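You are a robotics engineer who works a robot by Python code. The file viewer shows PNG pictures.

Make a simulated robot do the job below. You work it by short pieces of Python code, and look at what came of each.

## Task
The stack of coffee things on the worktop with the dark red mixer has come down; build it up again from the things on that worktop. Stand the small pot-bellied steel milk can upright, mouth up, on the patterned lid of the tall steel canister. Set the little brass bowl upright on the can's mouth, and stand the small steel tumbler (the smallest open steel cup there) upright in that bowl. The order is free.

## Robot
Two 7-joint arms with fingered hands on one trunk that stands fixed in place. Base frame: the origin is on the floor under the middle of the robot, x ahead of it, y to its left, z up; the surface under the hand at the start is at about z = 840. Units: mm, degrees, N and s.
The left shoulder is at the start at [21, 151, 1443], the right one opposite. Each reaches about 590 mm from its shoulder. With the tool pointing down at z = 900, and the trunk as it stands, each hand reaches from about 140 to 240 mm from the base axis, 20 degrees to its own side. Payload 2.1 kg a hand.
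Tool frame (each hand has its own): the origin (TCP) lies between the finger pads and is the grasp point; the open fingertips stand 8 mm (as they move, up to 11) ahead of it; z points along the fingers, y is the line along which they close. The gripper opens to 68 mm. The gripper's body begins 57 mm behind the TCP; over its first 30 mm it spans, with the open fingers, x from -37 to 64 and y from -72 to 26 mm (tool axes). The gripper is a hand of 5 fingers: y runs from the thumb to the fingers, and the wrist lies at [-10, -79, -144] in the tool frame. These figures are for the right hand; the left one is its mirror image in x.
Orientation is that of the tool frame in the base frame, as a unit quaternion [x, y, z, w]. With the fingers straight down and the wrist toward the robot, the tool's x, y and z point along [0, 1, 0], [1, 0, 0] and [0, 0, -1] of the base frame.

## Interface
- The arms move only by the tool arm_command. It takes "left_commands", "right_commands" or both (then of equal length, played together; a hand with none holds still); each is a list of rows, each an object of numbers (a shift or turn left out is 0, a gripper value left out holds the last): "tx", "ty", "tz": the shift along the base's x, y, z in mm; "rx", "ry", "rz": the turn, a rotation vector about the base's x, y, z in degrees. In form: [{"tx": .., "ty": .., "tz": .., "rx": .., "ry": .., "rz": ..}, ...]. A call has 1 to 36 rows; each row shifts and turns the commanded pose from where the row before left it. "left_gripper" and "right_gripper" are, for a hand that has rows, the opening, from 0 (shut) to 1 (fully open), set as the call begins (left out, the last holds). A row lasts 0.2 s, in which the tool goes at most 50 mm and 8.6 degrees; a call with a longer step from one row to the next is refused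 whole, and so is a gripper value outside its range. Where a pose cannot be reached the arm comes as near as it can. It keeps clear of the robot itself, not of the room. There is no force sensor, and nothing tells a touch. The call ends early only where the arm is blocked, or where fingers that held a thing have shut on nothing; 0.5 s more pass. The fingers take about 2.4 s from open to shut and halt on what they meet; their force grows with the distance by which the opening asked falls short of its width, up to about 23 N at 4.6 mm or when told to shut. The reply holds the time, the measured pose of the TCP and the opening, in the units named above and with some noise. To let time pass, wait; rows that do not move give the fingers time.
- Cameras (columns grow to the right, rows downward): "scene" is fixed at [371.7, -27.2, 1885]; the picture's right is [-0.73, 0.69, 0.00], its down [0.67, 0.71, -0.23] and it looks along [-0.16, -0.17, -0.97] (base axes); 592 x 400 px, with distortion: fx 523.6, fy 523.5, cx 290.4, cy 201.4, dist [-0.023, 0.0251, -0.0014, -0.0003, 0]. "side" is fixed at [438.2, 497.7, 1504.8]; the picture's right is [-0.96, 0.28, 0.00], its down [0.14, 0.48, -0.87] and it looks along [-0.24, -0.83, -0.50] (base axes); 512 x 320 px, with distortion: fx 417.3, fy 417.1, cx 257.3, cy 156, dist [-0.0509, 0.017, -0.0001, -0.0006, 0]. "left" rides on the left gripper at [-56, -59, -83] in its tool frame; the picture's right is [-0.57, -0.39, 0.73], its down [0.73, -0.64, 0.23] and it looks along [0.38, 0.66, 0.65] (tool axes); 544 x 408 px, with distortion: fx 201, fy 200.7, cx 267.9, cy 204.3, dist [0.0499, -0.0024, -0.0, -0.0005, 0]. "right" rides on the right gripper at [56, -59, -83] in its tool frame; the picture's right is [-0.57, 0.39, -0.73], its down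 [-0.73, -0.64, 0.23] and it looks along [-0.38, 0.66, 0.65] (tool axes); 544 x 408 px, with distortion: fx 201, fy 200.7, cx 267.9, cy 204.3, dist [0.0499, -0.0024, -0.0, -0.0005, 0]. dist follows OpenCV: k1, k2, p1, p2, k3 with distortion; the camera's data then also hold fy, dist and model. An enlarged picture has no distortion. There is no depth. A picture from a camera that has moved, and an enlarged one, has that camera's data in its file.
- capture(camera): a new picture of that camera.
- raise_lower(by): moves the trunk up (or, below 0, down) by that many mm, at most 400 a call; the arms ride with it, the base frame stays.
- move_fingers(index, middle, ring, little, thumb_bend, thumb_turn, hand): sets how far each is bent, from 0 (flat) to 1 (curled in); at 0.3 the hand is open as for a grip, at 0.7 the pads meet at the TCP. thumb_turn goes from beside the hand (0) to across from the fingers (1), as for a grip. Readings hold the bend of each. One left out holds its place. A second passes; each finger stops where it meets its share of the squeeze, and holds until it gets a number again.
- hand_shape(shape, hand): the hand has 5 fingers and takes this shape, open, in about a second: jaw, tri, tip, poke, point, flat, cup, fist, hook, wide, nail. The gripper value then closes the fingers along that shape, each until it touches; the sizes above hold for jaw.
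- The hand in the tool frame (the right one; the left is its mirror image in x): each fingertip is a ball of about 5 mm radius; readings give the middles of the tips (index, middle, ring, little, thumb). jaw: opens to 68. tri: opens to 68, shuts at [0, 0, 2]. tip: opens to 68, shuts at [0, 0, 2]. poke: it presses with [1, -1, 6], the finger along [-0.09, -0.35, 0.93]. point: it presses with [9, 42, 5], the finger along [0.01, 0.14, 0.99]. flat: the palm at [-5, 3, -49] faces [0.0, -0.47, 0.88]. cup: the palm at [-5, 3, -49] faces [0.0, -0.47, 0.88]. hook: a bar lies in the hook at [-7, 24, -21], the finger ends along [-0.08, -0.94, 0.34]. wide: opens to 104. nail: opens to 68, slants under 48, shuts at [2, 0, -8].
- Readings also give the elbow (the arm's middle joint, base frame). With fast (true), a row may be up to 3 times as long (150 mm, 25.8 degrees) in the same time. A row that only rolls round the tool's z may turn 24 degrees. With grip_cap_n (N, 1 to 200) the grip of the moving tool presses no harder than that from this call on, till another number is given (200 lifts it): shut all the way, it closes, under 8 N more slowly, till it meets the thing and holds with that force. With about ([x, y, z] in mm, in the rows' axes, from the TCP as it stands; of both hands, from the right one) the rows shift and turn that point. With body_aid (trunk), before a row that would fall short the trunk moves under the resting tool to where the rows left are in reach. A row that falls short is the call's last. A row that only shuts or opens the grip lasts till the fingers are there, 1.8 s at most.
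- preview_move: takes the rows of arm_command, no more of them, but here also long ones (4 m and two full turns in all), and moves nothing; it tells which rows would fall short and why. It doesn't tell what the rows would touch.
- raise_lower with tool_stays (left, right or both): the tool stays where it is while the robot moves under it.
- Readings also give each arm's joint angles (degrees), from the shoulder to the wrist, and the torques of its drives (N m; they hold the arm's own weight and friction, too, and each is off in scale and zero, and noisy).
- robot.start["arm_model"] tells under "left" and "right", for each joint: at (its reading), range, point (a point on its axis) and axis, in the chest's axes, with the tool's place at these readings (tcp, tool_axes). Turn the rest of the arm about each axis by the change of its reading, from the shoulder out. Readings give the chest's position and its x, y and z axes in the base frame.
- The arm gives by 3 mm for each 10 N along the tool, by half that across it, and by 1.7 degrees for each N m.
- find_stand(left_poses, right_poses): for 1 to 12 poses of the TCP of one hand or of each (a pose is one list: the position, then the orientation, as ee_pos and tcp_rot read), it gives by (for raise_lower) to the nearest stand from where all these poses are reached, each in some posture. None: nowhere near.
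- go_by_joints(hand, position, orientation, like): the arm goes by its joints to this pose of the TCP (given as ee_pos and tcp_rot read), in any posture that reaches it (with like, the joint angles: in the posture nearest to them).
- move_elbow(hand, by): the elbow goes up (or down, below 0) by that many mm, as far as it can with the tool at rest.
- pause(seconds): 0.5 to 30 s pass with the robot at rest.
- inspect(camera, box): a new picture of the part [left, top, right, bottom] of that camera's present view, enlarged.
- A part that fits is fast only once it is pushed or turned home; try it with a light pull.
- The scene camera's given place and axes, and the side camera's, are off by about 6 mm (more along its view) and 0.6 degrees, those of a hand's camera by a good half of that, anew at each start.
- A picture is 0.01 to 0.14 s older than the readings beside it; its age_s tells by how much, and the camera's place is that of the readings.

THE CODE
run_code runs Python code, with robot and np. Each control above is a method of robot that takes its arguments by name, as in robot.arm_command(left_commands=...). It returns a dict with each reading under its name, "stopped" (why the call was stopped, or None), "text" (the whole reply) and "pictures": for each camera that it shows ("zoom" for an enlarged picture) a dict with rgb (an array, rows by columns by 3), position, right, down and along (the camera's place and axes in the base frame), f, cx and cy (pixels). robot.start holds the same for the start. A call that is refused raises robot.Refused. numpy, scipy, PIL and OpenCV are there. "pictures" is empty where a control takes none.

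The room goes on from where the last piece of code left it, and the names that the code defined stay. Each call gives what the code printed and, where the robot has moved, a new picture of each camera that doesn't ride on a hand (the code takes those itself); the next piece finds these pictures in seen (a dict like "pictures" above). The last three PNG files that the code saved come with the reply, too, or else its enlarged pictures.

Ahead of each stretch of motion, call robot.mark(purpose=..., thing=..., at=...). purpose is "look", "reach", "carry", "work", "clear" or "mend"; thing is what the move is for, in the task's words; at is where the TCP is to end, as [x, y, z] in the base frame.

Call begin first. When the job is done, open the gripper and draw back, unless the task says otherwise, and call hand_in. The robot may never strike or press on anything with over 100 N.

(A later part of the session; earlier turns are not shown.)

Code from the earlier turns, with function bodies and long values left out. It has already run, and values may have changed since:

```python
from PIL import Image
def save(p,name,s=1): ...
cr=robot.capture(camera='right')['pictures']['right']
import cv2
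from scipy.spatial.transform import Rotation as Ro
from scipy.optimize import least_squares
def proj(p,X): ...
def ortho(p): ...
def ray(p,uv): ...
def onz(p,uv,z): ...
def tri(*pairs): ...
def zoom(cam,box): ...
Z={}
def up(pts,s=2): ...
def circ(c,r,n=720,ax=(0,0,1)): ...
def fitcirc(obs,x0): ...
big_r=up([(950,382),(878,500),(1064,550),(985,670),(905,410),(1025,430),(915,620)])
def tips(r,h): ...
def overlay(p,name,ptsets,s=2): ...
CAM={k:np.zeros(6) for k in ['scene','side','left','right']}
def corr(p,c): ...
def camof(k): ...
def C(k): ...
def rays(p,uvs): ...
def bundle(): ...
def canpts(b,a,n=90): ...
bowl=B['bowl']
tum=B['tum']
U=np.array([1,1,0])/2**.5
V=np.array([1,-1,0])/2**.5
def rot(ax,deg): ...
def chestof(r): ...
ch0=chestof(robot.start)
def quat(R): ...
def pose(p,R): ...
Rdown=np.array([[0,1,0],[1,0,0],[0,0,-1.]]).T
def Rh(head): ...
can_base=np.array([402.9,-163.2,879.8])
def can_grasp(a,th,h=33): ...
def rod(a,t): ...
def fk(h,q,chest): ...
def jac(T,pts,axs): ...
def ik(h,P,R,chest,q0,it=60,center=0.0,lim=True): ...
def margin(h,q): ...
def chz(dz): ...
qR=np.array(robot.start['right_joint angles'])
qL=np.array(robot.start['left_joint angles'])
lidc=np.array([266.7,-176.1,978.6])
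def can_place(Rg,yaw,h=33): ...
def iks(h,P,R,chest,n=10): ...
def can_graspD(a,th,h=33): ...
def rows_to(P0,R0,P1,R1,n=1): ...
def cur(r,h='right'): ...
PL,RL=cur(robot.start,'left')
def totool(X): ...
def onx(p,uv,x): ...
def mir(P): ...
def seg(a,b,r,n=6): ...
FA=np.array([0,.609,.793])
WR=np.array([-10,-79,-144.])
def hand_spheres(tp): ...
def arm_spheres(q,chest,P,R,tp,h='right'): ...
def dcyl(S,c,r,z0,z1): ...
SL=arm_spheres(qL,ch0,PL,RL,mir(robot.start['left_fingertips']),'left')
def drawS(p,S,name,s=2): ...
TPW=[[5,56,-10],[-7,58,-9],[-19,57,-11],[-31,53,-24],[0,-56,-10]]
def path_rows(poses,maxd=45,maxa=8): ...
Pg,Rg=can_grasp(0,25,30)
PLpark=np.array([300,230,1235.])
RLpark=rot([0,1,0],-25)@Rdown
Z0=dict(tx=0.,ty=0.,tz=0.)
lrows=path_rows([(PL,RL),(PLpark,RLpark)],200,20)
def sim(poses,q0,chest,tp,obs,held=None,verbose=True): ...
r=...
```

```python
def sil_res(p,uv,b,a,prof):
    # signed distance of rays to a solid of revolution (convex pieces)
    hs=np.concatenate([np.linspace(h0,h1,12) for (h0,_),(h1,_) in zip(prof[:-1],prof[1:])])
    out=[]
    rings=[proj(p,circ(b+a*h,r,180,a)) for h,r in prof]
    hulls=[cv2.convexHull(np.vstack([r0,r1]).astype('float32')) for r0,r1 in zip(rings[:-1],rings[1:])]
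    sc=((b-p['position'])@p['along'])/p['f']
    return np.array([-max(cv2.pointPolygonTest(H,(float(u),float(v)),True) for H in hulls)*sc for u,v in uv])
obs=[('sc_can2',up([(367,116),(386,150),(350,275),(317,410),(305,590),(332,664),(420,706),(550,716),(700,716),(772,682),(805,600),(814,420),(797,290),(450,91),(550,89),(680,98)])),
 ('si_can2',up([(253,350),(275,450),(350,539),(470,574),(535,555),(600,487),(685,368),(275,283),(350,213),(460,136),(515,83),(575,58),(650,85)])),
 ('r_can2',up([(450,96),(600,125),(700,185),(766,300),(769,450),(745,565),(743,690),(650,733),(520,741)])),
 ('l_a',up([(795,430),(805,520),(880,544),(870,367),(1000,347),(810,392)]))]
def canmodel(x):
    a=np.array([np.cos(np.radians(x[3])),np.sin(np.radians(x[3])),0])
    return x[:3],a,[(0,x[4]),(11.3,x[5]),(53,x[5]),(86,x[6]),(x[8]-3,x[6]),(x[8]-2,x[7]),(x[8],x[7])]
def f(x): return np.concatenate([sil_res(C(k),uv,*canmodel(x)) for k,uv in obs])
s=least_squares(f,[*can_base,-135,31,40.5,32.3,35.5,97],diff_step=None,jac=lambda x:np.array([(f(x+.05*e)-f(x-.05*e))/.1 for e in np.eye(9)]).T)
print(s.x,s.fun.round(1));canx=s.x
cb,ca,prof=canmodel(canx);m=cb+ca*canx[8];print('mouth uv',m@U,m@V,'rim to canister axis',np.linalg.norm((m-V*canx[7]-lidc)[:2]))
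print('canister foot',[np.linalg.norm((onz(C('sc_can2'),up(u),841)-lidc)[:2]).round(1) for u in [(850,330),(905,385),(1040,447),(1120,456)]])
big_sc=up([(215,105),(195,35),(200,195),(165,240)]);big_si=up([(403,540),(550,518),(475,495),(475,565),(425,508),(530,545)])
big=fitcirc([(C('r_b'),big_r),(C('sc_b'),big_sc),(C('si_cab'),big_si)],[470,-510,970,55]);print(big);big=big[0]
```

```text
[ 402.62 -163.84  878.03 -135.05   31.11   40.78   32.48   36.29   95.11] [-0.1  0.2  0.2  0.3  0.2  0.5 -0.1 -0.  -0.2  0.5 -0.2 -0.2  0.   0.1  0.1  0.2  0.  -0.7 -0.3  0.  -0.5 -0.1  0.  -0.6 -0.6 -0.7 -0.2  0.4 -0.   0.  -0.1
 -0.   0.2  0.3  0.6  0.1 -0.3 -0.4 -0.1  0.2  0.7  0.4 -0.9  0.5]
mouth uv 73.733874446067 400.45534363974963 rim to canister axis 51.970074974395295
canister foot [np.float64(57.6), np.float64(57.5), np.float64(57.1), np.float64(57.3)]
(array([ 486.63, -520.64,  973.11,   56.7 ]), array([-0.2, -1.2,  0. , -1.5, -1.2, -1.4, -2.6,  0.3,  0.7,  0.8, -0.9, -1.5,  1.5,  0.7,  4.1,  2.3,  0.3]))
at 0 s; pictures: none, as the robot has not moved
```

```python
can_base=np.array([402.6,-163.8,878.7]);CANH=95.5
prof=[(0,31.1),(11.3,40.8),(32,40.8),(53,40.8),(86,32.5),(CANH,36.2)]
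Pg,Rg=can_grasp(0,25,30)
held=(canpts(can_base,-U,24)-Pg)@Rg
OBS={'canister':(lidc,60.4,840,978.6),'tum':(tum,37,840,915),'bowl':(bowl,52,840,885),'big':(big,58,840,975),'mixer':([655,-345],105,840,1200)}
PLpark=np.array([300,180,1240.]);RLpark=rot([0,1,0],-20)@Rdown
lrows=path_rows([(PL,RL),(PLpark,RLpark)],200,20)
def slerp(R0,R1,t): return Ro.from_rotvec(Ro.from_matrix(R1@R0.T).as_rotvec()*t).as_matrix()@R0
for dz in [-220,-240]:
  for yaw in [100,120,135,150]:
    P2,R2=can_place(Rg,yaw,30)
    s=np.array([0,0,-dz])
    ps=[(Pg+[0,0,55],Rg),(Pg,Rg),(Pg+V*10+U*5+[0,0,25],Rg),(Pg+V*12+U*5+[0,0,130],Rg),(Pg*.6+P2*.4+[0,0,135],slerp(Rg,R2,.45)),(P2+[0,0,25],R2),(P2,R2)]
    rows=path_rows([cur(robot.start)]+[(p+s,R) for p,R in ps],200,20)
    r=robot.preview_move(right_commands=rows,left_commands=lrows+[Z0]*(len(rows)-len(lrows)))
    print(dz,yaw,len(rows),r['text'].split('\n')[0][:230])
    if yaw in(135,): sim([(cur(robot.start)[0]-s,Rdown)]+ps,qR,chz(dz),TPW,OBS)
```

```text
-220 100 14 right hand would fall short: row 12, 13, 14 (row 12: joint 3, 6 at its end (1 is at the shoulder); short by 13.0 mm and 12.0 degrees; another posture of the arm reaches the last pose; with body_aid the robot looks for a place from
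-220 120 15 right hand would fall short: row 13, 14, 15 (row 13: joint 3, 6 at its end (1 is at the shoulder); short by 22.0 mm and 20.0 degrees; another posture of the arm reaches the last pose; with body_aid the robot looks for a place from
-220 135 16 every row is in reach
0 [ 42.  27. -35.  72.  31. -93.  64.] err 0.0 elb [ 171. -238. 1088.] {'canister': (-10.5, 0.86, array([ -0., -56., -10.])), 'tum': (21.5, 1.0, array([-19.,  57., -11.]))}
1 [ 40.  23. -37.  59.  28. -80.  62.] err 0.0 elb [ 170. -222. 1078.] {'canister': (18.8, 1.0, array([-19., -70., -90.])), 'tum': (17.7, 0.5, array([-31.,  53., -24.]))}
2 [ 44.  24. -36.  59.  30. -84.  61.] err 0.0 elb [ 178. -224. 1088.] {'canister': (23.5, 0.5, array([  0., -56., -10.])), 'tum': (8.2, 1.0, array([-31.,  53., -24.]))}
3 [  52.   29.  -33.   76.   35. -106.   63.] err 0.0 elb [ 191. -243. 1118.] {'canister': (28.4, 0.12, array([  0., -56., -10.])), 'tum': (8.0, 0.12, array([-31.,  53., -24.]))}
4 [  51.   46.  -60.  130.    9. -113.   45.] err 0.0 elb [ 161. -291. 1127.] {}
5 [  40.   74. -107.  137.  -73.  -72.   28.] err 0.0 elb [  69. -354. 1155.] {'canister': (27.5, 0.76, array([ 59., -65., -89.]))}
6 [  38.   70. -108.  130.  -75.  -74.   32.] err 0.0 elb [  75. -347. 1141.] {'canister': (15.0, 1.0, array([  5.,  12., -55.]))}
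-220 150 16 right hand would fall short: row 12, 13 (row 12: joint 4 at its end (1 is at the shoulder); short by 9.0 mm and 9.0 degrees; another posture of the arm reaches the last pose; with body_aid the robot looks for a place from which th
-240 100 14 right hand would fall short: row 12, 13, 14 (row 12: joint 3, 6 at its end (1 is at the shoulder); short by 11.0 mm and 9.0 degrees; another posture of the arm reaches the last pose; with body_aid the robot looks for a place from 
-240 120 15 right hand would fall short: row 13, 14, 15 (row 13: joint 3, 4, 6 at its end (1 is at the shoulder); short by 20.0 mm and 19.0 degrees; another posture of the arm reaches the last pose; with body_aid the robot looks for a place f
-240 135 16 right hand would fall short: row 12, 13, 14, 15, 16 (row 12: joint 4 at its end (1 is at the shoulder); short by 6.0 mm and 5.0 degrees; another posture of the arm reaches the last pose; with body_aid the robot looks for a place f
0 [ 44.  29. -35.  76.  33. -97.  65.] err 0.0 elb [ 174. -244. 1075.] {'canister': (-11.9, 0.86, array([ -0., -56., -10.])), 'tum': (21.5, 1.0, array([-19.,  57., -11.]))}
1 [ 41.  26. -37.  65.  30. -84.  64.] err 0.0 elb [ 170. -231. 1062.] {'canister': (18.6, 1.0, array([-20., -70., -91.])), 'tum': (17.7, 0.5, array([-31.,  53., -24.]))}
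2 [ 45.  26. -37.  64.  31. -88.  62.] err 0.0 elb [ 179. -232. 1073.] {'canister': (23.5, 0.5, array([  0., -56., -10.])), 'tum': (8.2, 1.0, array([-31.,  53., -24.]))}
3 [  55.   29.  -33.   77.   37. -109.   63.] err 0.0 elb [ 195. -246. 1107.] {'canister': (28.4, 0.12, array([  0., -56., -10.])), 'tum': (8.0, 0.12, array([-31.,  53., -24.]))}
4 [  59.   47.  -63.  131.   16. -115.   47.] err 0.3 elb [ 169. -294. 1127.] {}
5 [  48.   77. -112.  143.  -70.  -72.   26.] err 0.0 elb [  68. -358. 1148.] {'canister': (27.5, 0.76, array([ 59., -65., -89.]))}
6 [  45.   73. -113.  136.  -73.  -75.   29.] err 0.0 elb [  76. -352. 1134.] {'canister': (15.0, 1.0, array([  5.,  12., -55.]))}
-240 150 16 right hand would fall short: row 12, 13, 14, 15, 16 (row 12: joint 4 at its end (1 is at the shoulder); short by 18.0 mm and 19.0 degrees; another posture of the arm reaches the last pose; with body_aid the robot looks for a place
at 0 s; pictures: scene, side
```

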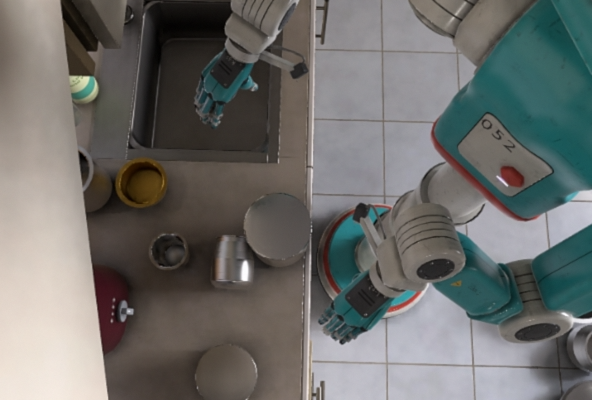

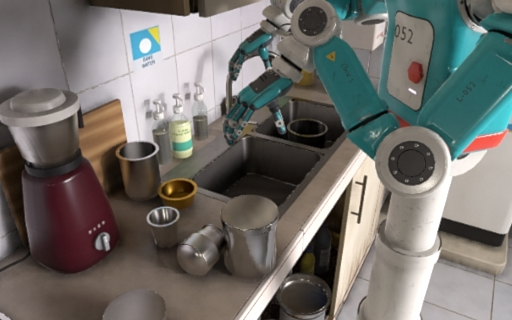

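```python
def can_path(yaw):
    P2,R2=can_place(Rg,yaw,30)
    return [(Pg,Rg),(Pg+V*7+U*6+[0,0,15],Rg),(Pg+V*10+U*10+[0,0,100],slerp(Rg,R2,.05)),(Pg*.7+P2*.3+[0,0,125],slerp(Rg,R2,.35)),(Pg*.25+P2*.25*3+[0,0,70],slerp(Rg,R2,.8)),(P2+[0,0,20],R2),(P2,R2)]
for dz in [-180]:
  for yaw in [100,120,135,150,160]:
    s=np.array([0,0,-dz]);ps=can_path(yaw);P2,R2=ps[-1]
    out=[(P2-R2[:,2]*10+[0,0,15],R2),(P2-R2[:,2]*10+[0,0,105],R2)]
    rows=path_rows([cur(robot.start),(Pg+s+[0,0,55],Rg)]+[(p+s,R) for p,R in ps+out],200,20)
    r=robot.preview_move(right_commands=rows,left_commands=lrows+[Z0]*(len(rows)-len(lrows)))
    print(dz,yaw,len(rows),r['text'].split('\n')[0][:230])
    if yaw in(135,150): sim(ps,[42,17,-35,42,25,-68,57],chz(dz),TPW,OBS,held)
```

```text
-180 100 16 every row is in reach
-180 120 18 right hand would fall short: row 18 (row 18: joint 4 at its end (1 is at the shoulder); short by 23.0 mm and 0.0 degrees; the last pose is in reach with the trunk moved by 50.0 mm; with body_aid the robot looks for a place from wh
-180 135 18 right hand would fall short: row 18 (row 18: joint 4 at its end (1 is at the shoulder); short by 22.0 mm and 0.0 degrees; the last pose is in reach with the trunk moved by 50.0 mm; with body_aid the robot looks for a place from wh
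0 [ 44.  17. -35.  41.  25. -70.  57.] err 0.0 elb [ 184. -199. 1124.] {'canister': (-4.3, 0.5, array([-66., -33.,  15.])), 'tum': (11.3, 1.0, array([-31.,  53., -24.]))}
1 [ 45.  25. -35.  70.  25. -92.  59.] err 0.0 elb [ 179. -228. 1131.] {'canister': (1.2, 0.17, array([-66., -33.,  15.])), 'tum': (10.6, 0.17, array([-31.,  53., -24.]))}
2 [  40.   40.  -53.  116.    7. -105.   51.] err 0.0 elb [ 149. -274. 1134.] {'canister': (10.2, 0.11, array([-66., -28.,  23.]))}
3 [ 33.  60. -89. 133. -49. -86.  34.] err 0.0 elb [  94. -326. 1153.] {'canister': (20.9, 0.21, array([ 19., -14.,  38.]))}
4 [  30.   67. -101.  124.  -78.  -73.   34.] err 0.0 elb [  71. -342. 1167.] {'canister': (20.0, 1.0, array([ 30., -13., -28.]))}
5 [  29.   63. -102.  118.  -80.  -74.   37.] err 0.0 elb [  74. -335. 1155.] {'canister': (0.0, 1.0, array([ 30., -13., -28.]))}
-180 150 18 every row is in reach
0 [ 44.  17. -35.  41.  25. -70.  57.] err 0.0 elb [ 184. -199. 1124.] {'canister': (-4.3, 0.5, array([-66., -33.,  15.])), 'tum': (11.3, 1.0, array([-31.,  53., -24.]))}
1 [ 44.  25. -35.  71.  25. -91.  59.] err 0.0 elb [ 177. -229. 1130.] {'canister': (1.3, 0.17, array([-66., -33.,  15.])), 'tum': (10.6, 0.17, array([-31.,  53., -24.]))}
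2 [ 36.  43. -51. 120.   6. -99.  51.] err 0.0 elb [ 136. -286. 1133.] {'canister': (9.9, 0.1, array([-66., -33.,  15.]))}
3 [ 24.  69. -81. 132. -59. -66.  42.] err 0.0 elb [  66. -345. 1171.] {'canister': (21.2, 0.27, array([ 19., -14.,  38.]))}
4 [ 21.  75. -89. 120. -96. -56.  52.] err 0.0 elb [  51. -354. 1187.] {'canister': (20.0, 1.0, array([ 30., -13., -28.]))}
5 [ 20.  71. -90. 114. -98. -58.  54.] err 0.0 elb [  54. -348. 1173.] {'canister': (0.0, 1.0, array([ 30., -13., -28.]))}
-180 160 18 every row is in reach
at 0 s; pictures: scene, side
```

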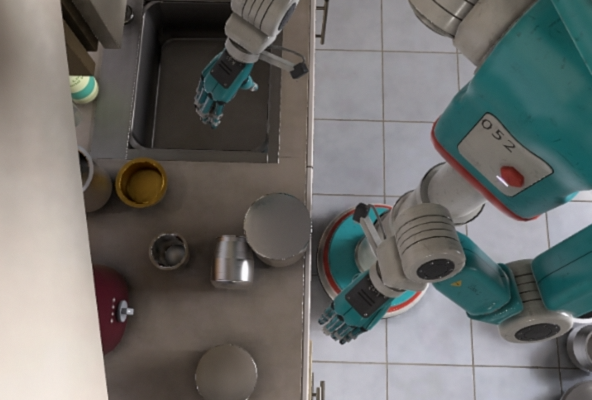

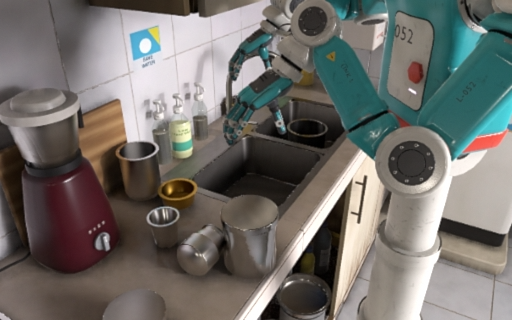

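```python
from scipy.ndimage import gaussian_filter1d
def smooth_poses(poses,vmax=40,wmax=7.5,ease=(True,True),sm=.35):
    Ps=np.array([p for p,_ in poses]);Rs=[R for _,R in poses]
    L=[max(np.linalg.norm(Ps[i+1]-Ps[i])/vmax,np.degrees(Ro.from_matrix(Rs[i+1]@Rs[i].T).magnitude())/wmax,1e-6) for i in range(len(Ps)-1)]
    cs=np.r_[0,np.cumsum(L)];T=cs[-1]
    n=1
    while True:
        w=np.ones(n)
        for i,fv in enumerate([.35,.7]):
            if i<n:
                if ease[0]: w[i]=min(w[i],fv)
                if ease[1]: w[-1-i]=min(w[-1-i],fv)
        if w.sum()>=T: break
        n+=1
    ss=np.r_[0,np.cumsum(w)]/w.sum()*T;out=[]
    for s in ss:
        i=min(np.searchsorted(cs,s,side='right')-1,len(L)-1);t=(s-cs[i])/L[i]
        out.append((Ps[i]+(Ps[i+1]-Ps[i])*t,slerp(Rs[i],Rs[i+1],t)))
    return out
def torows(ps): return sum([rows_to(*a,*b) for a,b in zip(ps[:-1],ps[1:])],[])
def show(r,h='right'):
    global last
    last=r
    print('t',r['time_s'],'stopped',r['stopped'],'pos',r[h+'_ee_pos'],'w',r[h+'_grip_width'],'q',r[h+'_joint angles'],'elb',r[h+'_elbow'],'chest',r['chest position'])
    print('  tips',r[h+'_fingertips'],'bend',r[h+'_bend'],'tq',r[h+'_joint torques'])
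    P,R=cur(r,h);print('  vs cmd',(P-CMD[0]).round(1),np.degrees(Ro.from_matrix(R@CMD[1].T).as_rotvec()).round(1))
def go(poses,grip=None,cap=None,**kw):
    global CMD
    rows=torows(smooth_poses([CMD]+poses,**kw));a=dict(right_commands=rows)
    if grip is not None: a['right_gripper']=grip
    if cap is not None: a['grip_cap_n']=cap
    r=robot.arm_command(**a);CMD=poses[-1];print(len(rows),'rows');show(r);return r
CMD=(cur(robot.start)[0],Rdown)
robot.mark(purpose='reach',thing='small pot-bellied steel milk can',at=[float(x) for x in Pg])
r=robot.hand_shape(shape='wide',hand='right');show(r)
tgt=(Pg+[0,0,240],Rg)
rr=torows(smooth_poses([CMD,tgt]));n=len(rr)
ss=np.r_[0,np.cumsum([np.linalg.norm([x['tx'],x['ty'],x['tz']]) for x in rr])];ss/=ss[-1]
ll=torows([(PL+(PLpark-PL)*t,slerp(RL,RLpark,t)) for t in ss])
pv=robot.preview_move(right_commands=rr,left_commands=ll);print(pv['text'])
if pv['text'].startswith('every'):
    r=robot.arm_command(right_commands=rr,left_commands=ll);CMD=tgt;show(r)
    if r['stopped'] is None and np.linalg.norm(cur(r)[0]-tgt[0])<4:
        r=robot.raise_lower(by=-180);CMD=(Pg+[0,0,60],Rg);show(r);print(r['text'])
Z['r_1']=robot.capture(camera='right')['pictures']['right']
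overlay(C('r_1'),'a.png',[canpts(can_base,-U),circ(lidc,60.4,120),circ(tum[:3],tum[3],90),tips(r,'right')])
```

```text
t 0.9 stopped None pos [226.5, -300.5, 1227.9] w 95.1 q [-49.1, 53.0, 44.9, 134.1, 56.2, -62.8, 16.2] elb [-55.9, -338.9, 1352.8] chest [4.3, -2.3, 1443.3]
  tips [[3.9, 53.7, -6.8], [-6.9, 56.1, -8.9], [-18.0, 55.0, -10.0], [-29.8, 48.8, -22.4], [-1.0, -55.6, -9.8]] bend [0.12, 0.15, 0.13, 0.03, 0.0, 1.0] tq [0.11, 2.76, 2.02, 0.69, -0.02, 0.27, 0.01]
  vs cmd [-0.1  0.   0.2] [0.1 0.1 0.1]
every row is in reach
left fingertips at the last pose, as now bent (base frame): [[335.0, 178.0, 1252.0], [337.0, 189.0, 1251.0], [336.0, 200.0, 1254.0], [330.0, 210.0, 1264.0], [263.0, 182.0, 1226.0]]
right fingertips at the last pose, as now bent (base frame): [[419.0, -217.0, 1103.0], [413.0, -226.0, 1104.0], [405.0, -234.0, 1105.0], [396.0, -242.0, 1119.0], [346.0, -150.0, 1152.0]]
t 4.0 stopped None pos [377.7, -184.5, 1117.2] w 103.8 q [37.2, 24.3, -31.8, 68.7, 25.9, -87.1, 62.1] elb [160.3, -229.0, 1294.5] chest [5.6, 0.7, 1443.8]
  tips [[4.1, 56.5, -9.0], [-7.2, 57.0, -10.2], [-18.7, 57.3, -11.7], [-29.2, 52.5, -25.4], [-1.0, -55.6, -9.8]] bend [0.11, 0.14, 0.11, 0.0, 0.0, 1.0] tq [5.19, 1.39, 1.32, 1.6, -0.03, 0.08, 0.01]
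  vs cmd [-3.7  0.5 -1.5] [-0.1  0.1  0.3]
at 4 s; pictures: scene, side, a.png
```

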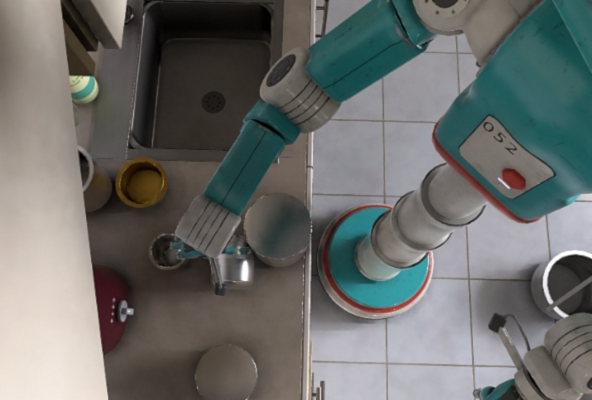

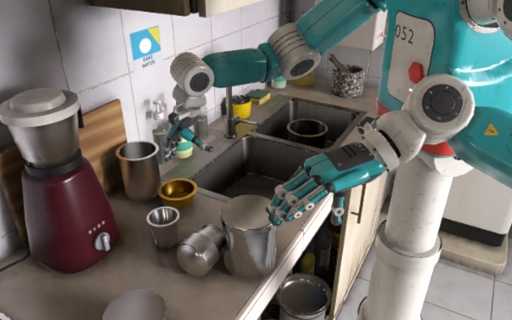

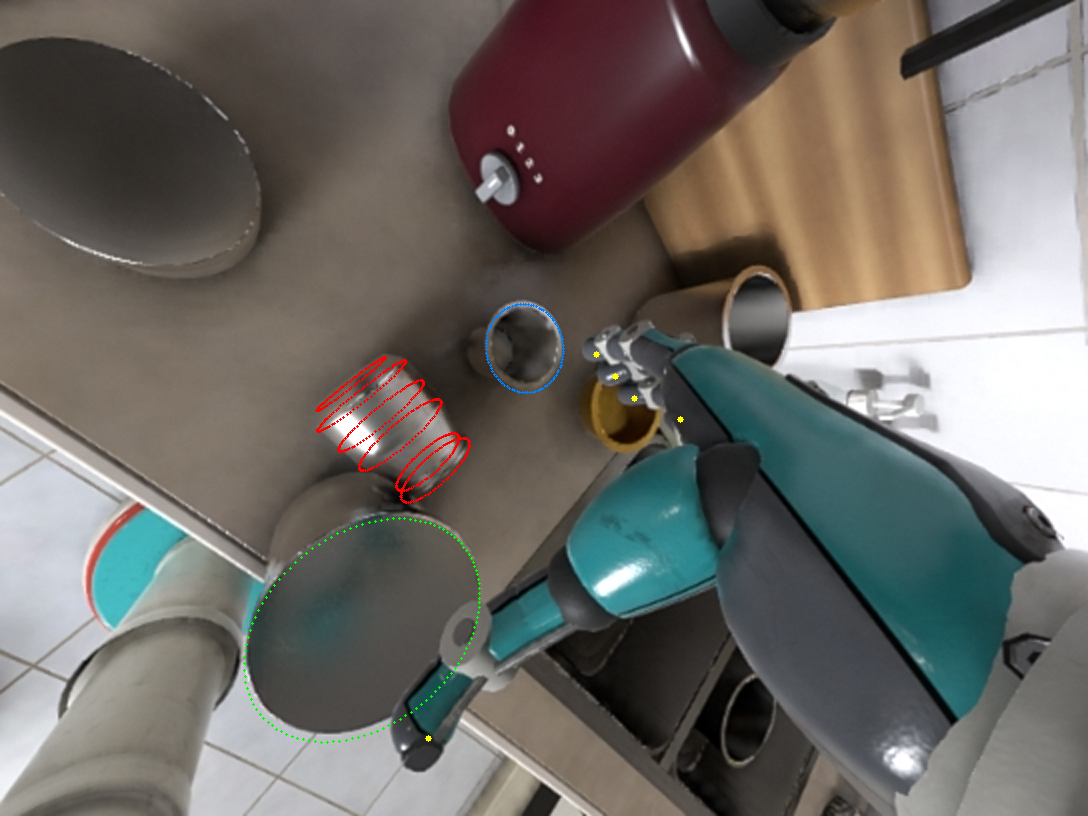

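```python
def tcp_from_cam(p):
    M0=np.array(ortho(cr)).T;P0,R0=cur(robot.start)
    M=np.array(ortho(p)).T;R=M@M0.T@R0
    return p['position']-R@R0.T@(cr['position']-P0),R
print(tcp_from_cam(Z['r_1'])[0], cur(robot.start)[1].T@(cr['position']-cur(robot.start)[0]))
r=robot.raise_lower(by=-180);CMD=(Pg+[0,0,60],Rg);show(r)
c=robot.capture(camera='right');print(c.keys());Z['r_2']=c['pictures']['right'];print(tcp_from_cam(Z['r_2'])[0])
M=[canpts(can_base,-U),circ(lidc,60.4,120),circ(tum[:3],tum[3],90),tips(r,'right')]
overlay(C('r_2'),'a.png',M)
Z['si_2']=zoom('side',[130,140,310,290]);overlay(C('si_2'),'b.png',M)
```

```text
[ 379.11 -184.79 1115.79] [ 55.3  -60.64 -82.34]
t 6.7 stopped None pos [377.8, -184.0, 939.5] w 103.8 q [33.5, 16.7, -16.4, 71.9, 12.9, -92.1, 53.5] elb [156.2, -205.3, 1095.2] chest [11.2, 0.3, 1262.2]
  tips [[4.1, 56.5, -9.0], [-7.2, 57.0, -10.2], [-18.7, 57.3, -11.7], [-29.2, 52.5, -25.4], [-1.0, -55.6, -9.8]] bend [0.11, 0.14, 0.11, 0.0, 0.0, 1.0] tq [4.75, 0.53, 0.41, 1.46, -0.05, 0.17, 0.02]
  vs cmd [-3.6  1.   0.8] [-0.1  0.1  0.3]
dict_keys(['stopped', 'text', 'taken', 'pictures'])
[ 380.87 -184.45  939.69]
at 7 s; pictures: scene, side, a.png, b.png
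```

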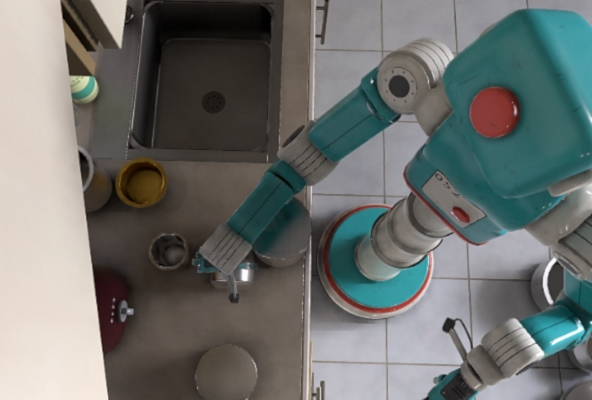

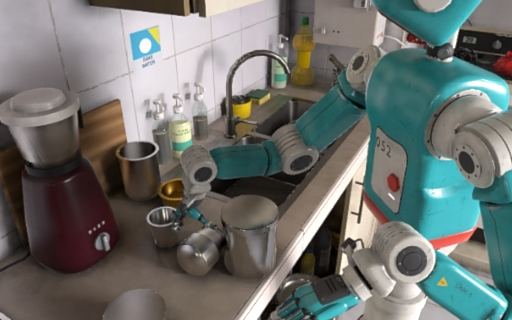

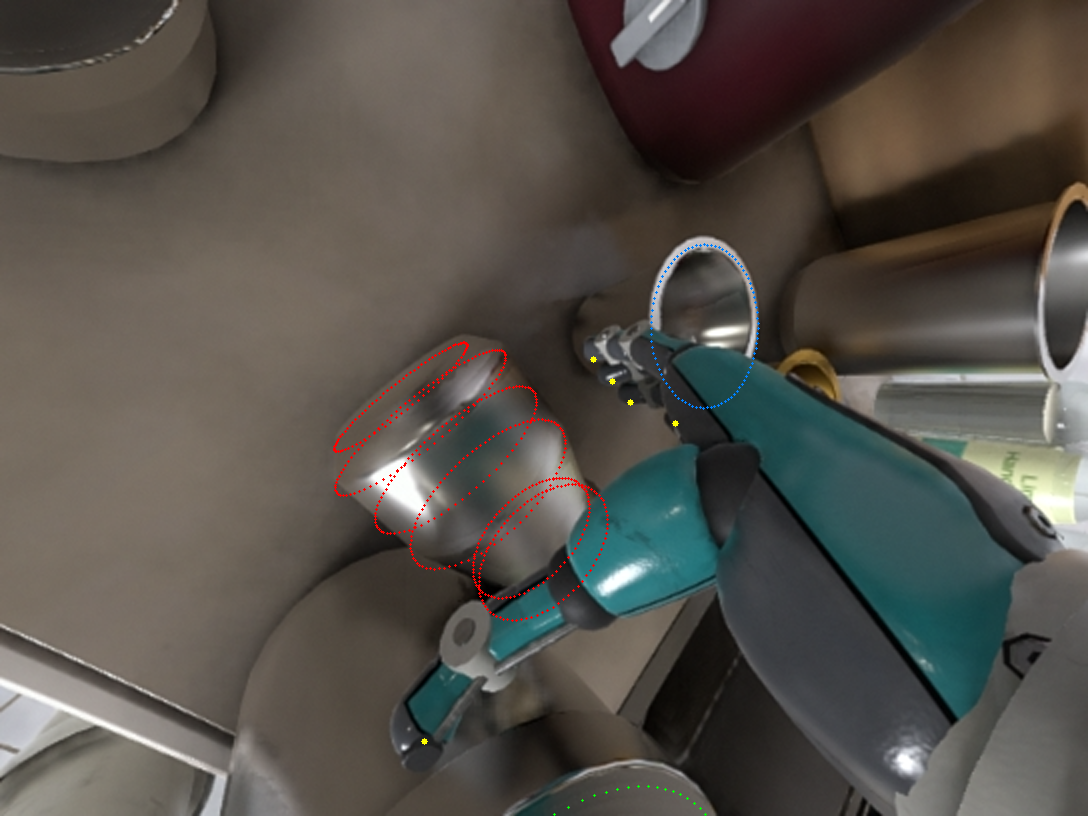

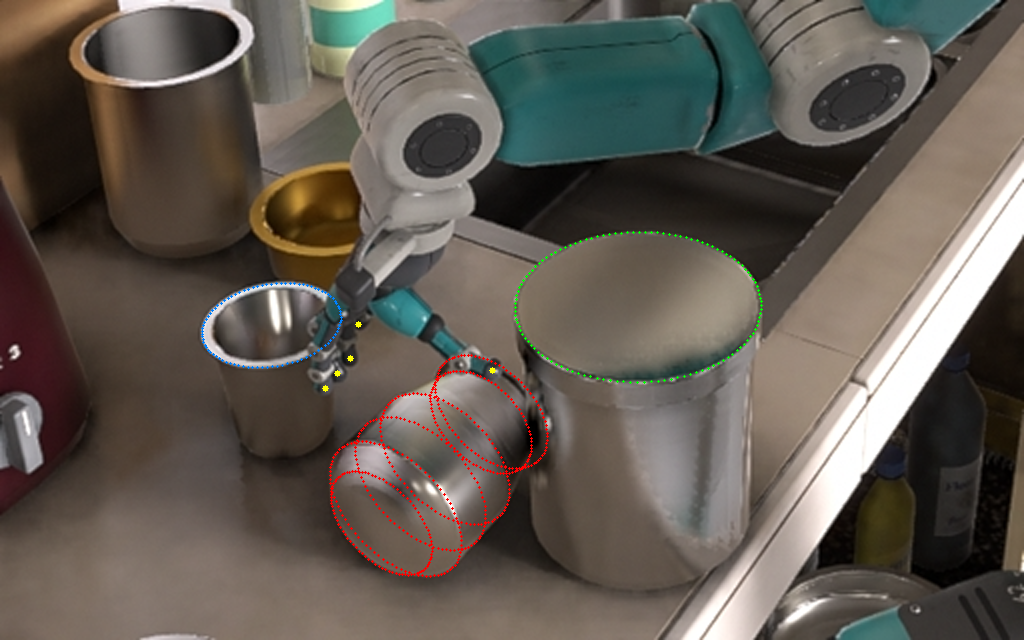

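```python
for i in range(4):
    p=robot.capture(camera='right')['pictures']['right'];print(p['position'],p['along'],p['age_s'])
print(robot.start['pictures']['right']['position'],cr['position'],Z['r_b']['position'])
P0,R0=cur(robot.start);c0=C('r_0')
HE=(R0.T@(c0['position']-P0),np.array(ortho(c0))@R0)
print(HE)
def at_tcp(p,P,R):
    q=dict(p);q['position']=P+R@HE[0];q['right'],q['down'],q['along']=HE[1]@R.T;return q
overlay(at_tcp(Z['r_2'],*cur(last)),'a.png',M)
Z['si_3']=zoom('side',[165,185,235,245]);overlay(C('si_3'),'b.png',M)
Z['sc_3']=zoom('scene',[175,235,265,305]);overlay(C('sc_3'),'c.png',M)
print(last['text'])
```

```text
[ 405.4 -130.5 1039.7] [-0.03 -0.5  -0.86] 0.02
[ 405.4 -130.5 1039.7] [-0.03 -0.5  -0.86] 0.02
[ 405.4 -130.5 1039.7] [-0.03 -0.5  -0.86] 0.02
[ 405.4 -130.5 1039.7] [-0.03 -0.5  -0.86] 0.02
[ 166.  -245.4 1310.2] [ 166.  -245.4 1310.2] [ 166.  -245.4 1310.2]
(array([ 55.42, -60.92, -82.29]), array([[-0.56,  0.39, -0.73],
       [-0.73, -0.64,  0.23],
       [-0.38,  0.66,  0.65]]))
time_s: 6.7
left_ee_pos: [299.2, 181.5, 1060.4]
left_tcp_rot: [0.696, 0.696, 0.122, 0.125]
left_grip_width: 67.9
left_shape: jaw
left_bend: [0.3, 0.3, 0.3, 0.3, 0.3, 0.97]
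left_fingertips: [[-4.0, 38.1, 1.4], [6.7, 39.4, 3.4], [18.4, 38.6, 0.3], [28.5, 38.1, -12.5], [-0.2, -39.5, 0.7]]
left_joint angles: [-11.8, 31.2, 2.2, 144.5, 12.6, -71.4, 25.2]
left_joint torques: [0.95, 1.51, 0.43, 1.45, -0.18, 0.31, 0.01]
left_elbow: [9.8, 264.2, 1077.4]
right_ee_pos: [377.8, -184.0, 939.5]
right_tcp_rot: [0.901, 0.376, -0.085, -0.199]
right_grip_width: 103.8
right_shape: wide
right_bend: [0.11, 0.14, 0.11, 0.0, 0.0, 1.0]
right_fingertips: [[4.1, 56.5, -9.0], [-7.2, 57.0, -10.2], [-18.7, 57.3, -11.7], [-29.2, 52.5, -25.4], [-1.0, -55.6, -9.8]]
right_joint angles: [33.5, 16.7, -16.4, 71.9, 12.9, -92.1, 53.5]
right_joint torques: [4.75, 0.53, 0.41, 1.46, -0.05, 0.17, 0.02]
right_elbow: [156.2, -205.3, 1095.2]
trunk travel left (down, up): [-502.0, 402.0]
chest position: [11.2, 0.3, 1262.2]
chest axes: [[0.9994, 0.0, -0.0352], [0.0, 1.0, -0.0001], [0.0352, 0.0001, 0.9994]]
at 7 s; pictures: a.png, b.png, c.png
```

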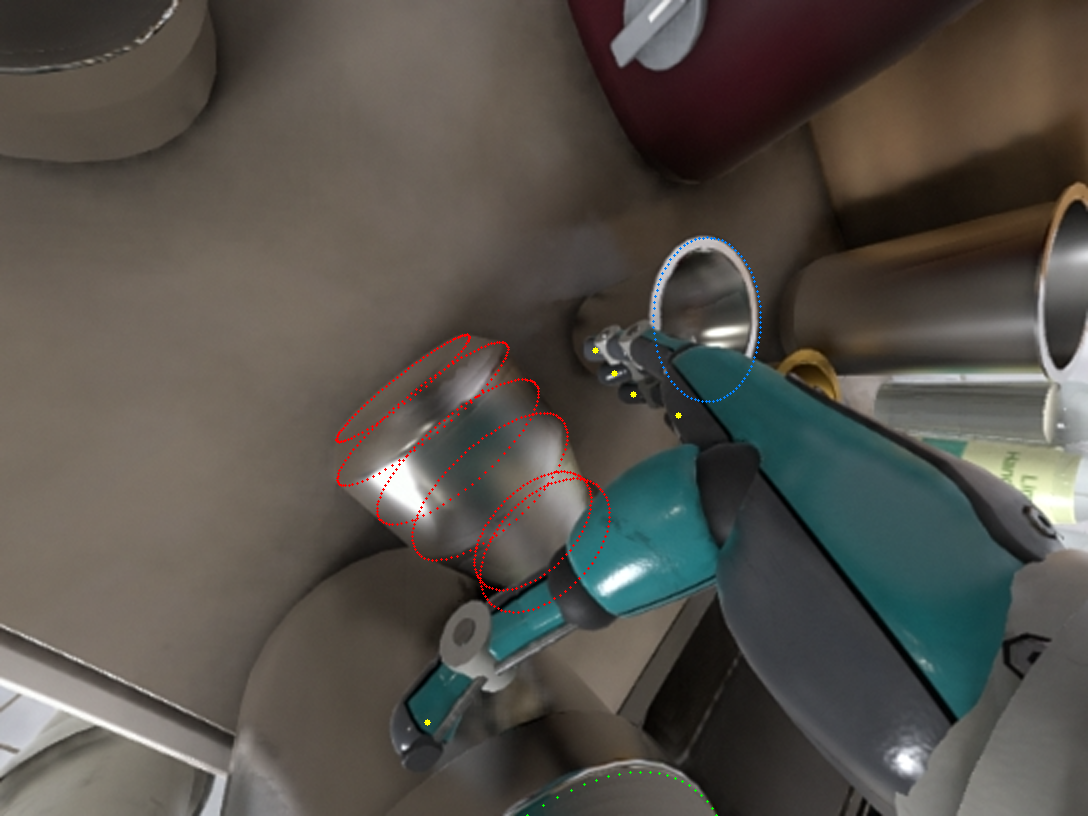

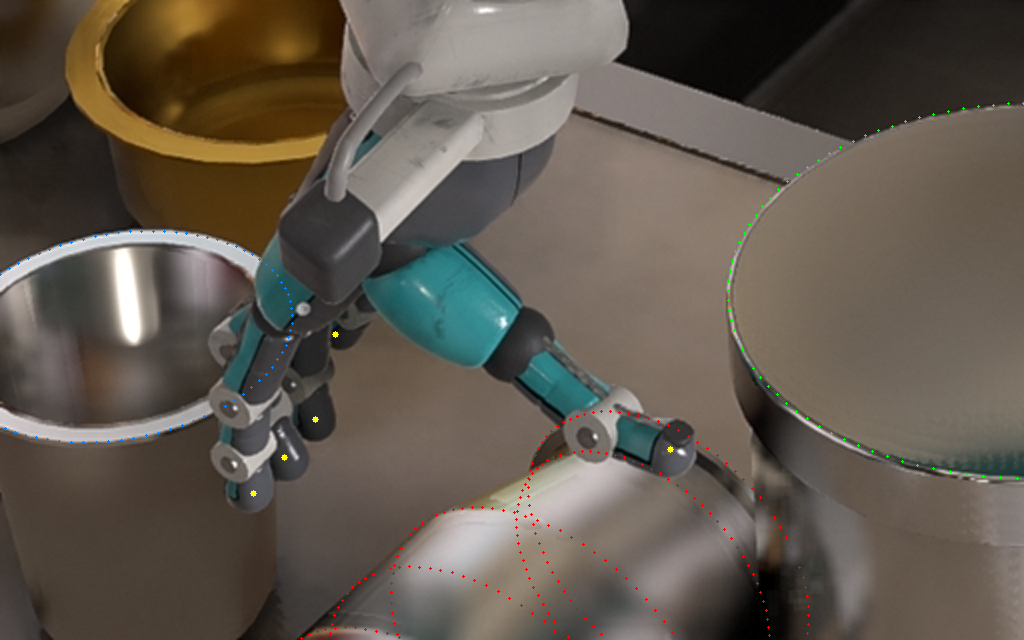

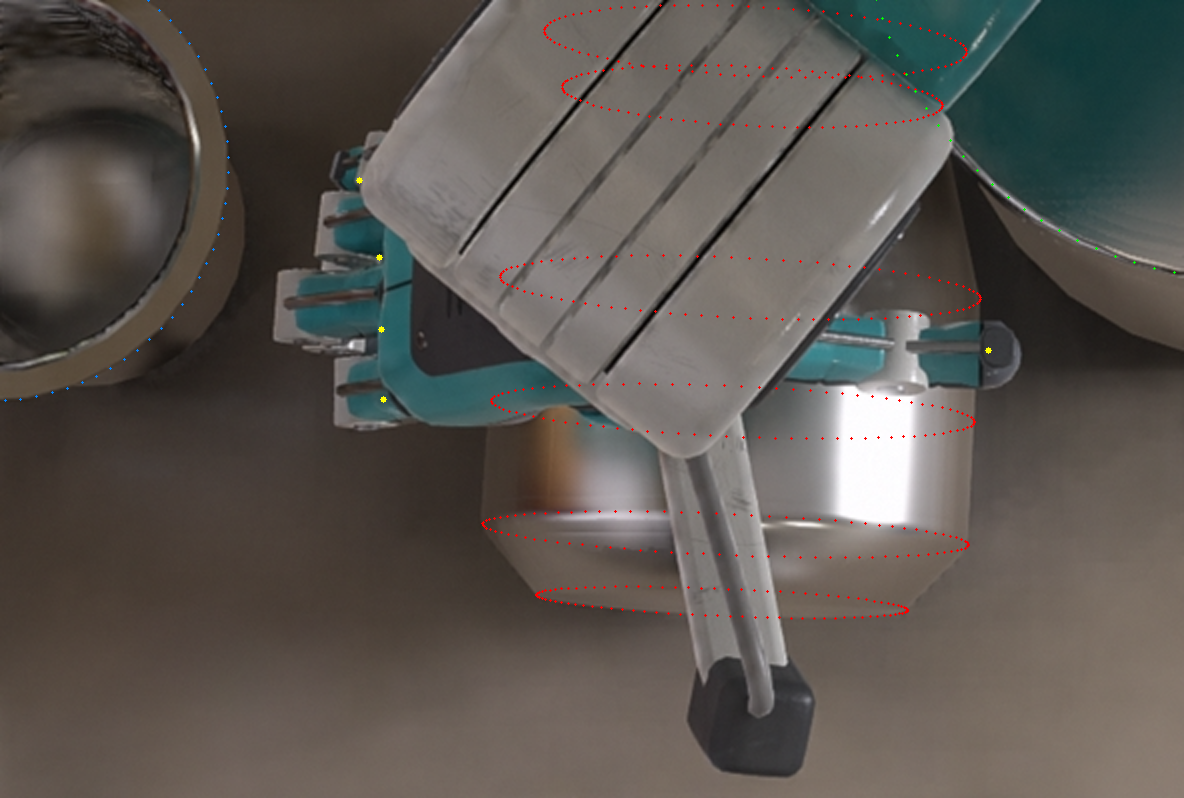

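```python
CMD=cur(last)
Pg=Pg*[1,1,0]+[0,0,878.3]
r=go([(Pg+[0,0,20],Rg),(Pg,Rg)],vmax=18)
def hand(box=None):
    p=robot.capture(camera='right')['pictures']['right'] if box is None else zoom('right',box)
    return at_tcp(p,*cur(last))
def fixed(cam,box): return corr(zoom(cam,box),CAM[cam])
def grip(g,cap=None,n=1):
    a=dict(right_commands=[Z0]*n,right_gripper=g)
    if cap is not None: a['grip_cap_n']=cap
    r=robot.arm_command(**a);show(r);return r
if r['stopped'] is None and np.linalg.norm(cur(r)[0]-Pg)<2.5:
    r=grip(0.0)
M=[canpts(can_base,-U),circ(lidc,60.4,120),circ(tum[:3],tum[3],90),tips(r,'right')]
overlay(hand(),'a.png',M);overlay(fixed('side',[155,205,265,285]),'b.png',M)
```

```text
6 rows
t 8.3 stopped None pos [383.1, -183.8, 878.6] w 103.8 q [36.7, 12.5, -17.7, 48.5, 10.9, -72.6, 52.0] elb [169.5, -190.2, 1096.8] chest [10.3, -0.6, 1263.2]
  tips [[4.1, 56.5, -9.0], [-7.2, 57.0, -10.2], [-18.7, 57.3, -11.7], [-29.2, 52.5, -25.4], [-1.0, -55.6, -9.8]] bend [0.11, 0.14, 0.11, 0.0, 0.0, 1.0] tq [4.08, 0.39, 0.24, 0.88, -0.01, 0.17, -0.01]
  vs cmd [1.7 1.2 0.3] [ 0.  -0.2 -0.3]
t 10.2 stopped None pos [384.0, -184.0, 878.8] w 85.3 q [36.8, 12.5, -17.8, 48.4, 10.7, -72.5, 52.1] elb [167.6, -189.1, 1100.4] chest [10.5, 0.9, 1263.5]
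  tips [[3.8, 43.6, -0.6], [-7.4, 42.1, 1.3], [-18.3, 41.6, -1.3], [-28.8, 40.5, -14.3], [1.4, -50.8, -5.9]] bend [0.28, 0.28, 0.27, 0.25, 0.0, 1.0] tq [2.81, 0.64, 0.29, 0.91, 0.0, -0.17, 0.03]
  vs cmd [2.6 1.  0.5] [-0.1 -0.2 -0.1]
at 10 s; pictures: scene, side, a.png, b.png
```

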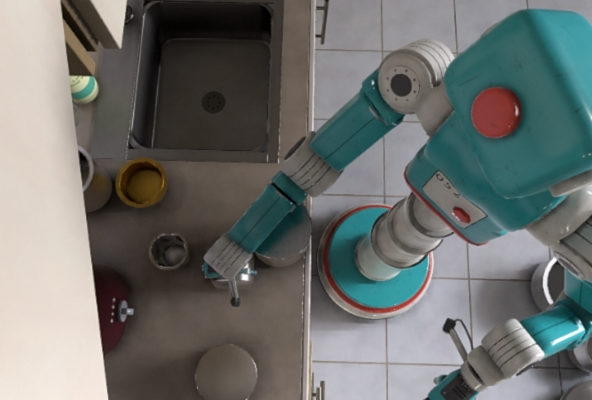

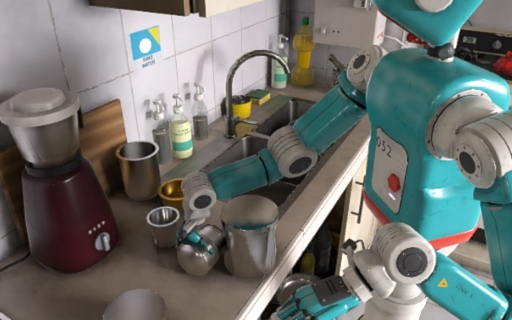

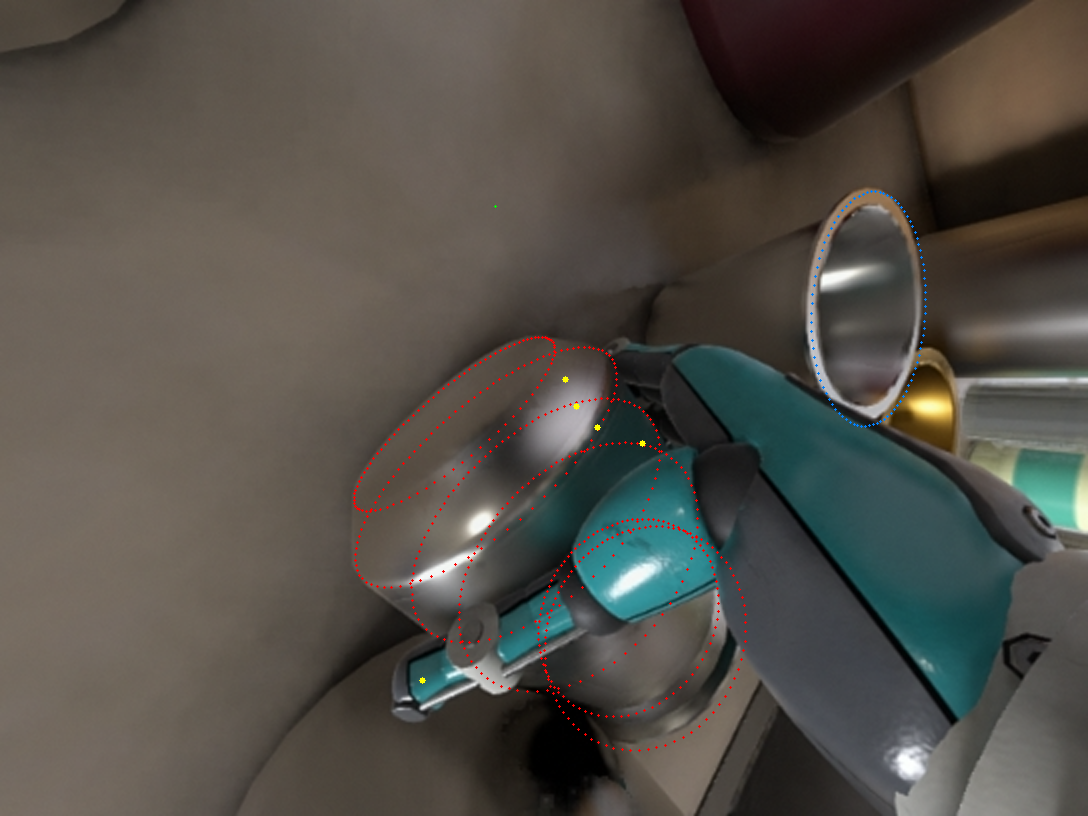

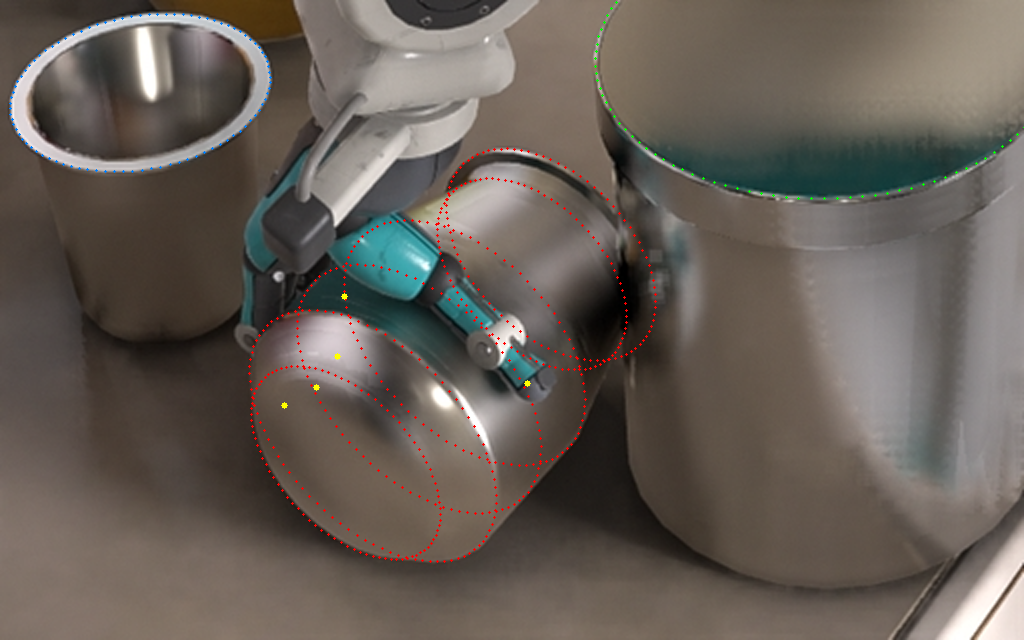

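```python
save(hand([185,210,370,375]),'a.png',2);save(fixed('side',[175,218,230,262]),'b.png',2)
P,R=cur(last);print(R.T@(can_base-U*30-P))
```

```text
[-2.57 -0.98  0.56]
at 10 s; pictures: a.png, b.png
```

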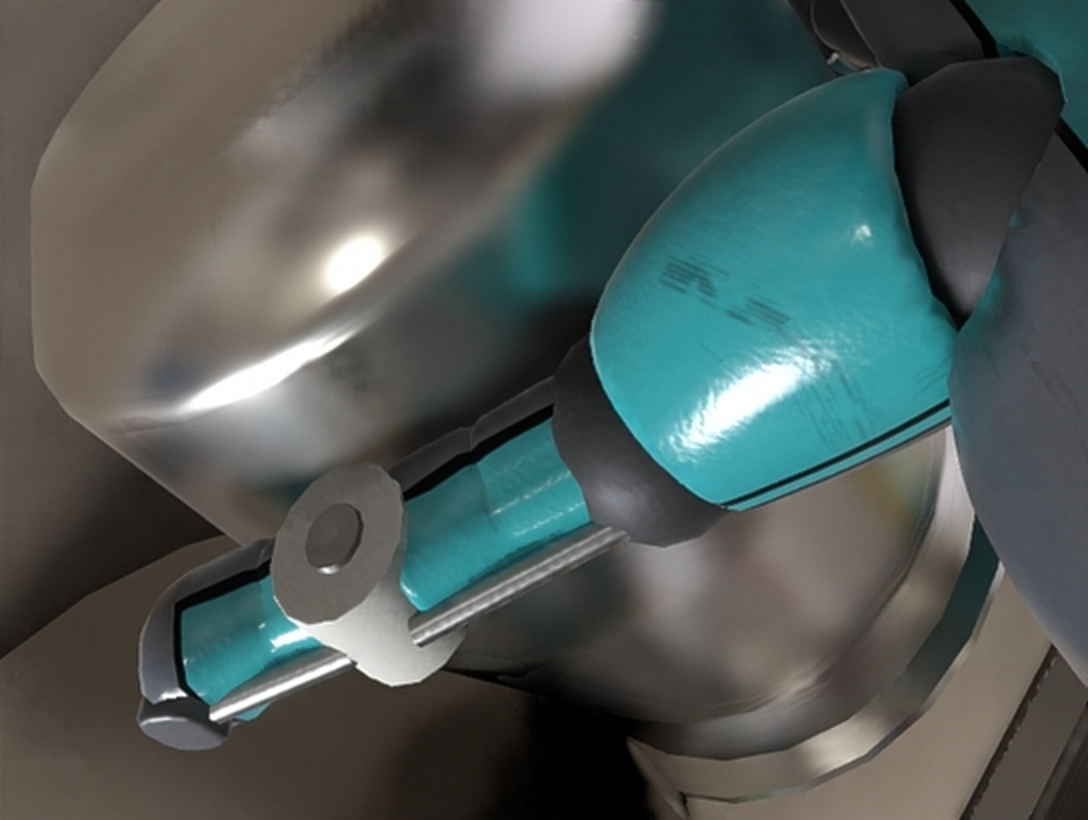

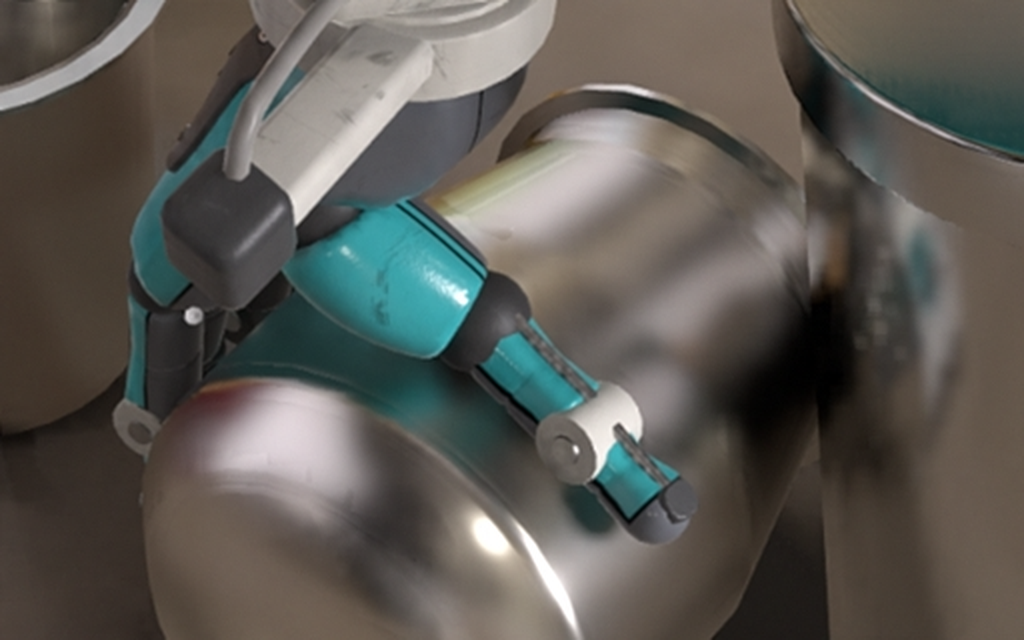

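```python
P2,R2=can_place(Rg,155,27.5)
robot.mark(purpose='carry',thing='small pot-bellied steel milk can',at=[float(x) for x in P2])
P,R=cur(last);CMD=(P,R)
hb,ha=R.T@(can_base-[0,0,.4]-P),R.T@(-U)
h_before=hand([165,160,385,385])
r=go([(P+V*2+U*2+[0,0,4],R),(P+V*7+U*6+[0,0,18],R)],vmax=7)
def heldM():
    P,R=cur(last);return [canpts(P+R@hb,R@ha),circ(lidc,60.4,120),tips(last,'right')]
h_after=hand([165,160,385,385])
overlay(h_after,'a.png',heldM());overlay(fixed('side',[155,205,265,285]),'b.png',heldM())
```

```text
5 rows
t 11.7 stopped stopped in row 5 (right hand): the held thing left the tool; the commanded pose is now the measured one pos [392.4, -184.6, 897.2] w 67.0 q [38.7, 12.8, -17.3, 50.0, 11.3, -76.1, 51.4] elb [173.4, -191.2, 1104.4] chest [10.6, 0.4, 1263.5]
  tips [[4.0, 33.1, 2.7], [-6.8, 34.0, 3.2], [-18.1, 36.1, 1.2], [-28.3, 38.0, -13.7], [0.2, -41.7, 0.2]] bend [0.36, 0.35, 0.33, 0.31, 0.38, 0.98] tq [5.04, 0.32, 0.29, 1.35, -0.02, 0.23, 0.02]
  vs cmd [-0.8  0.1  0.4] [ 0.2  0.1 -0.1]
at 12 s; pictures: scene, side, a.png, b.png
```

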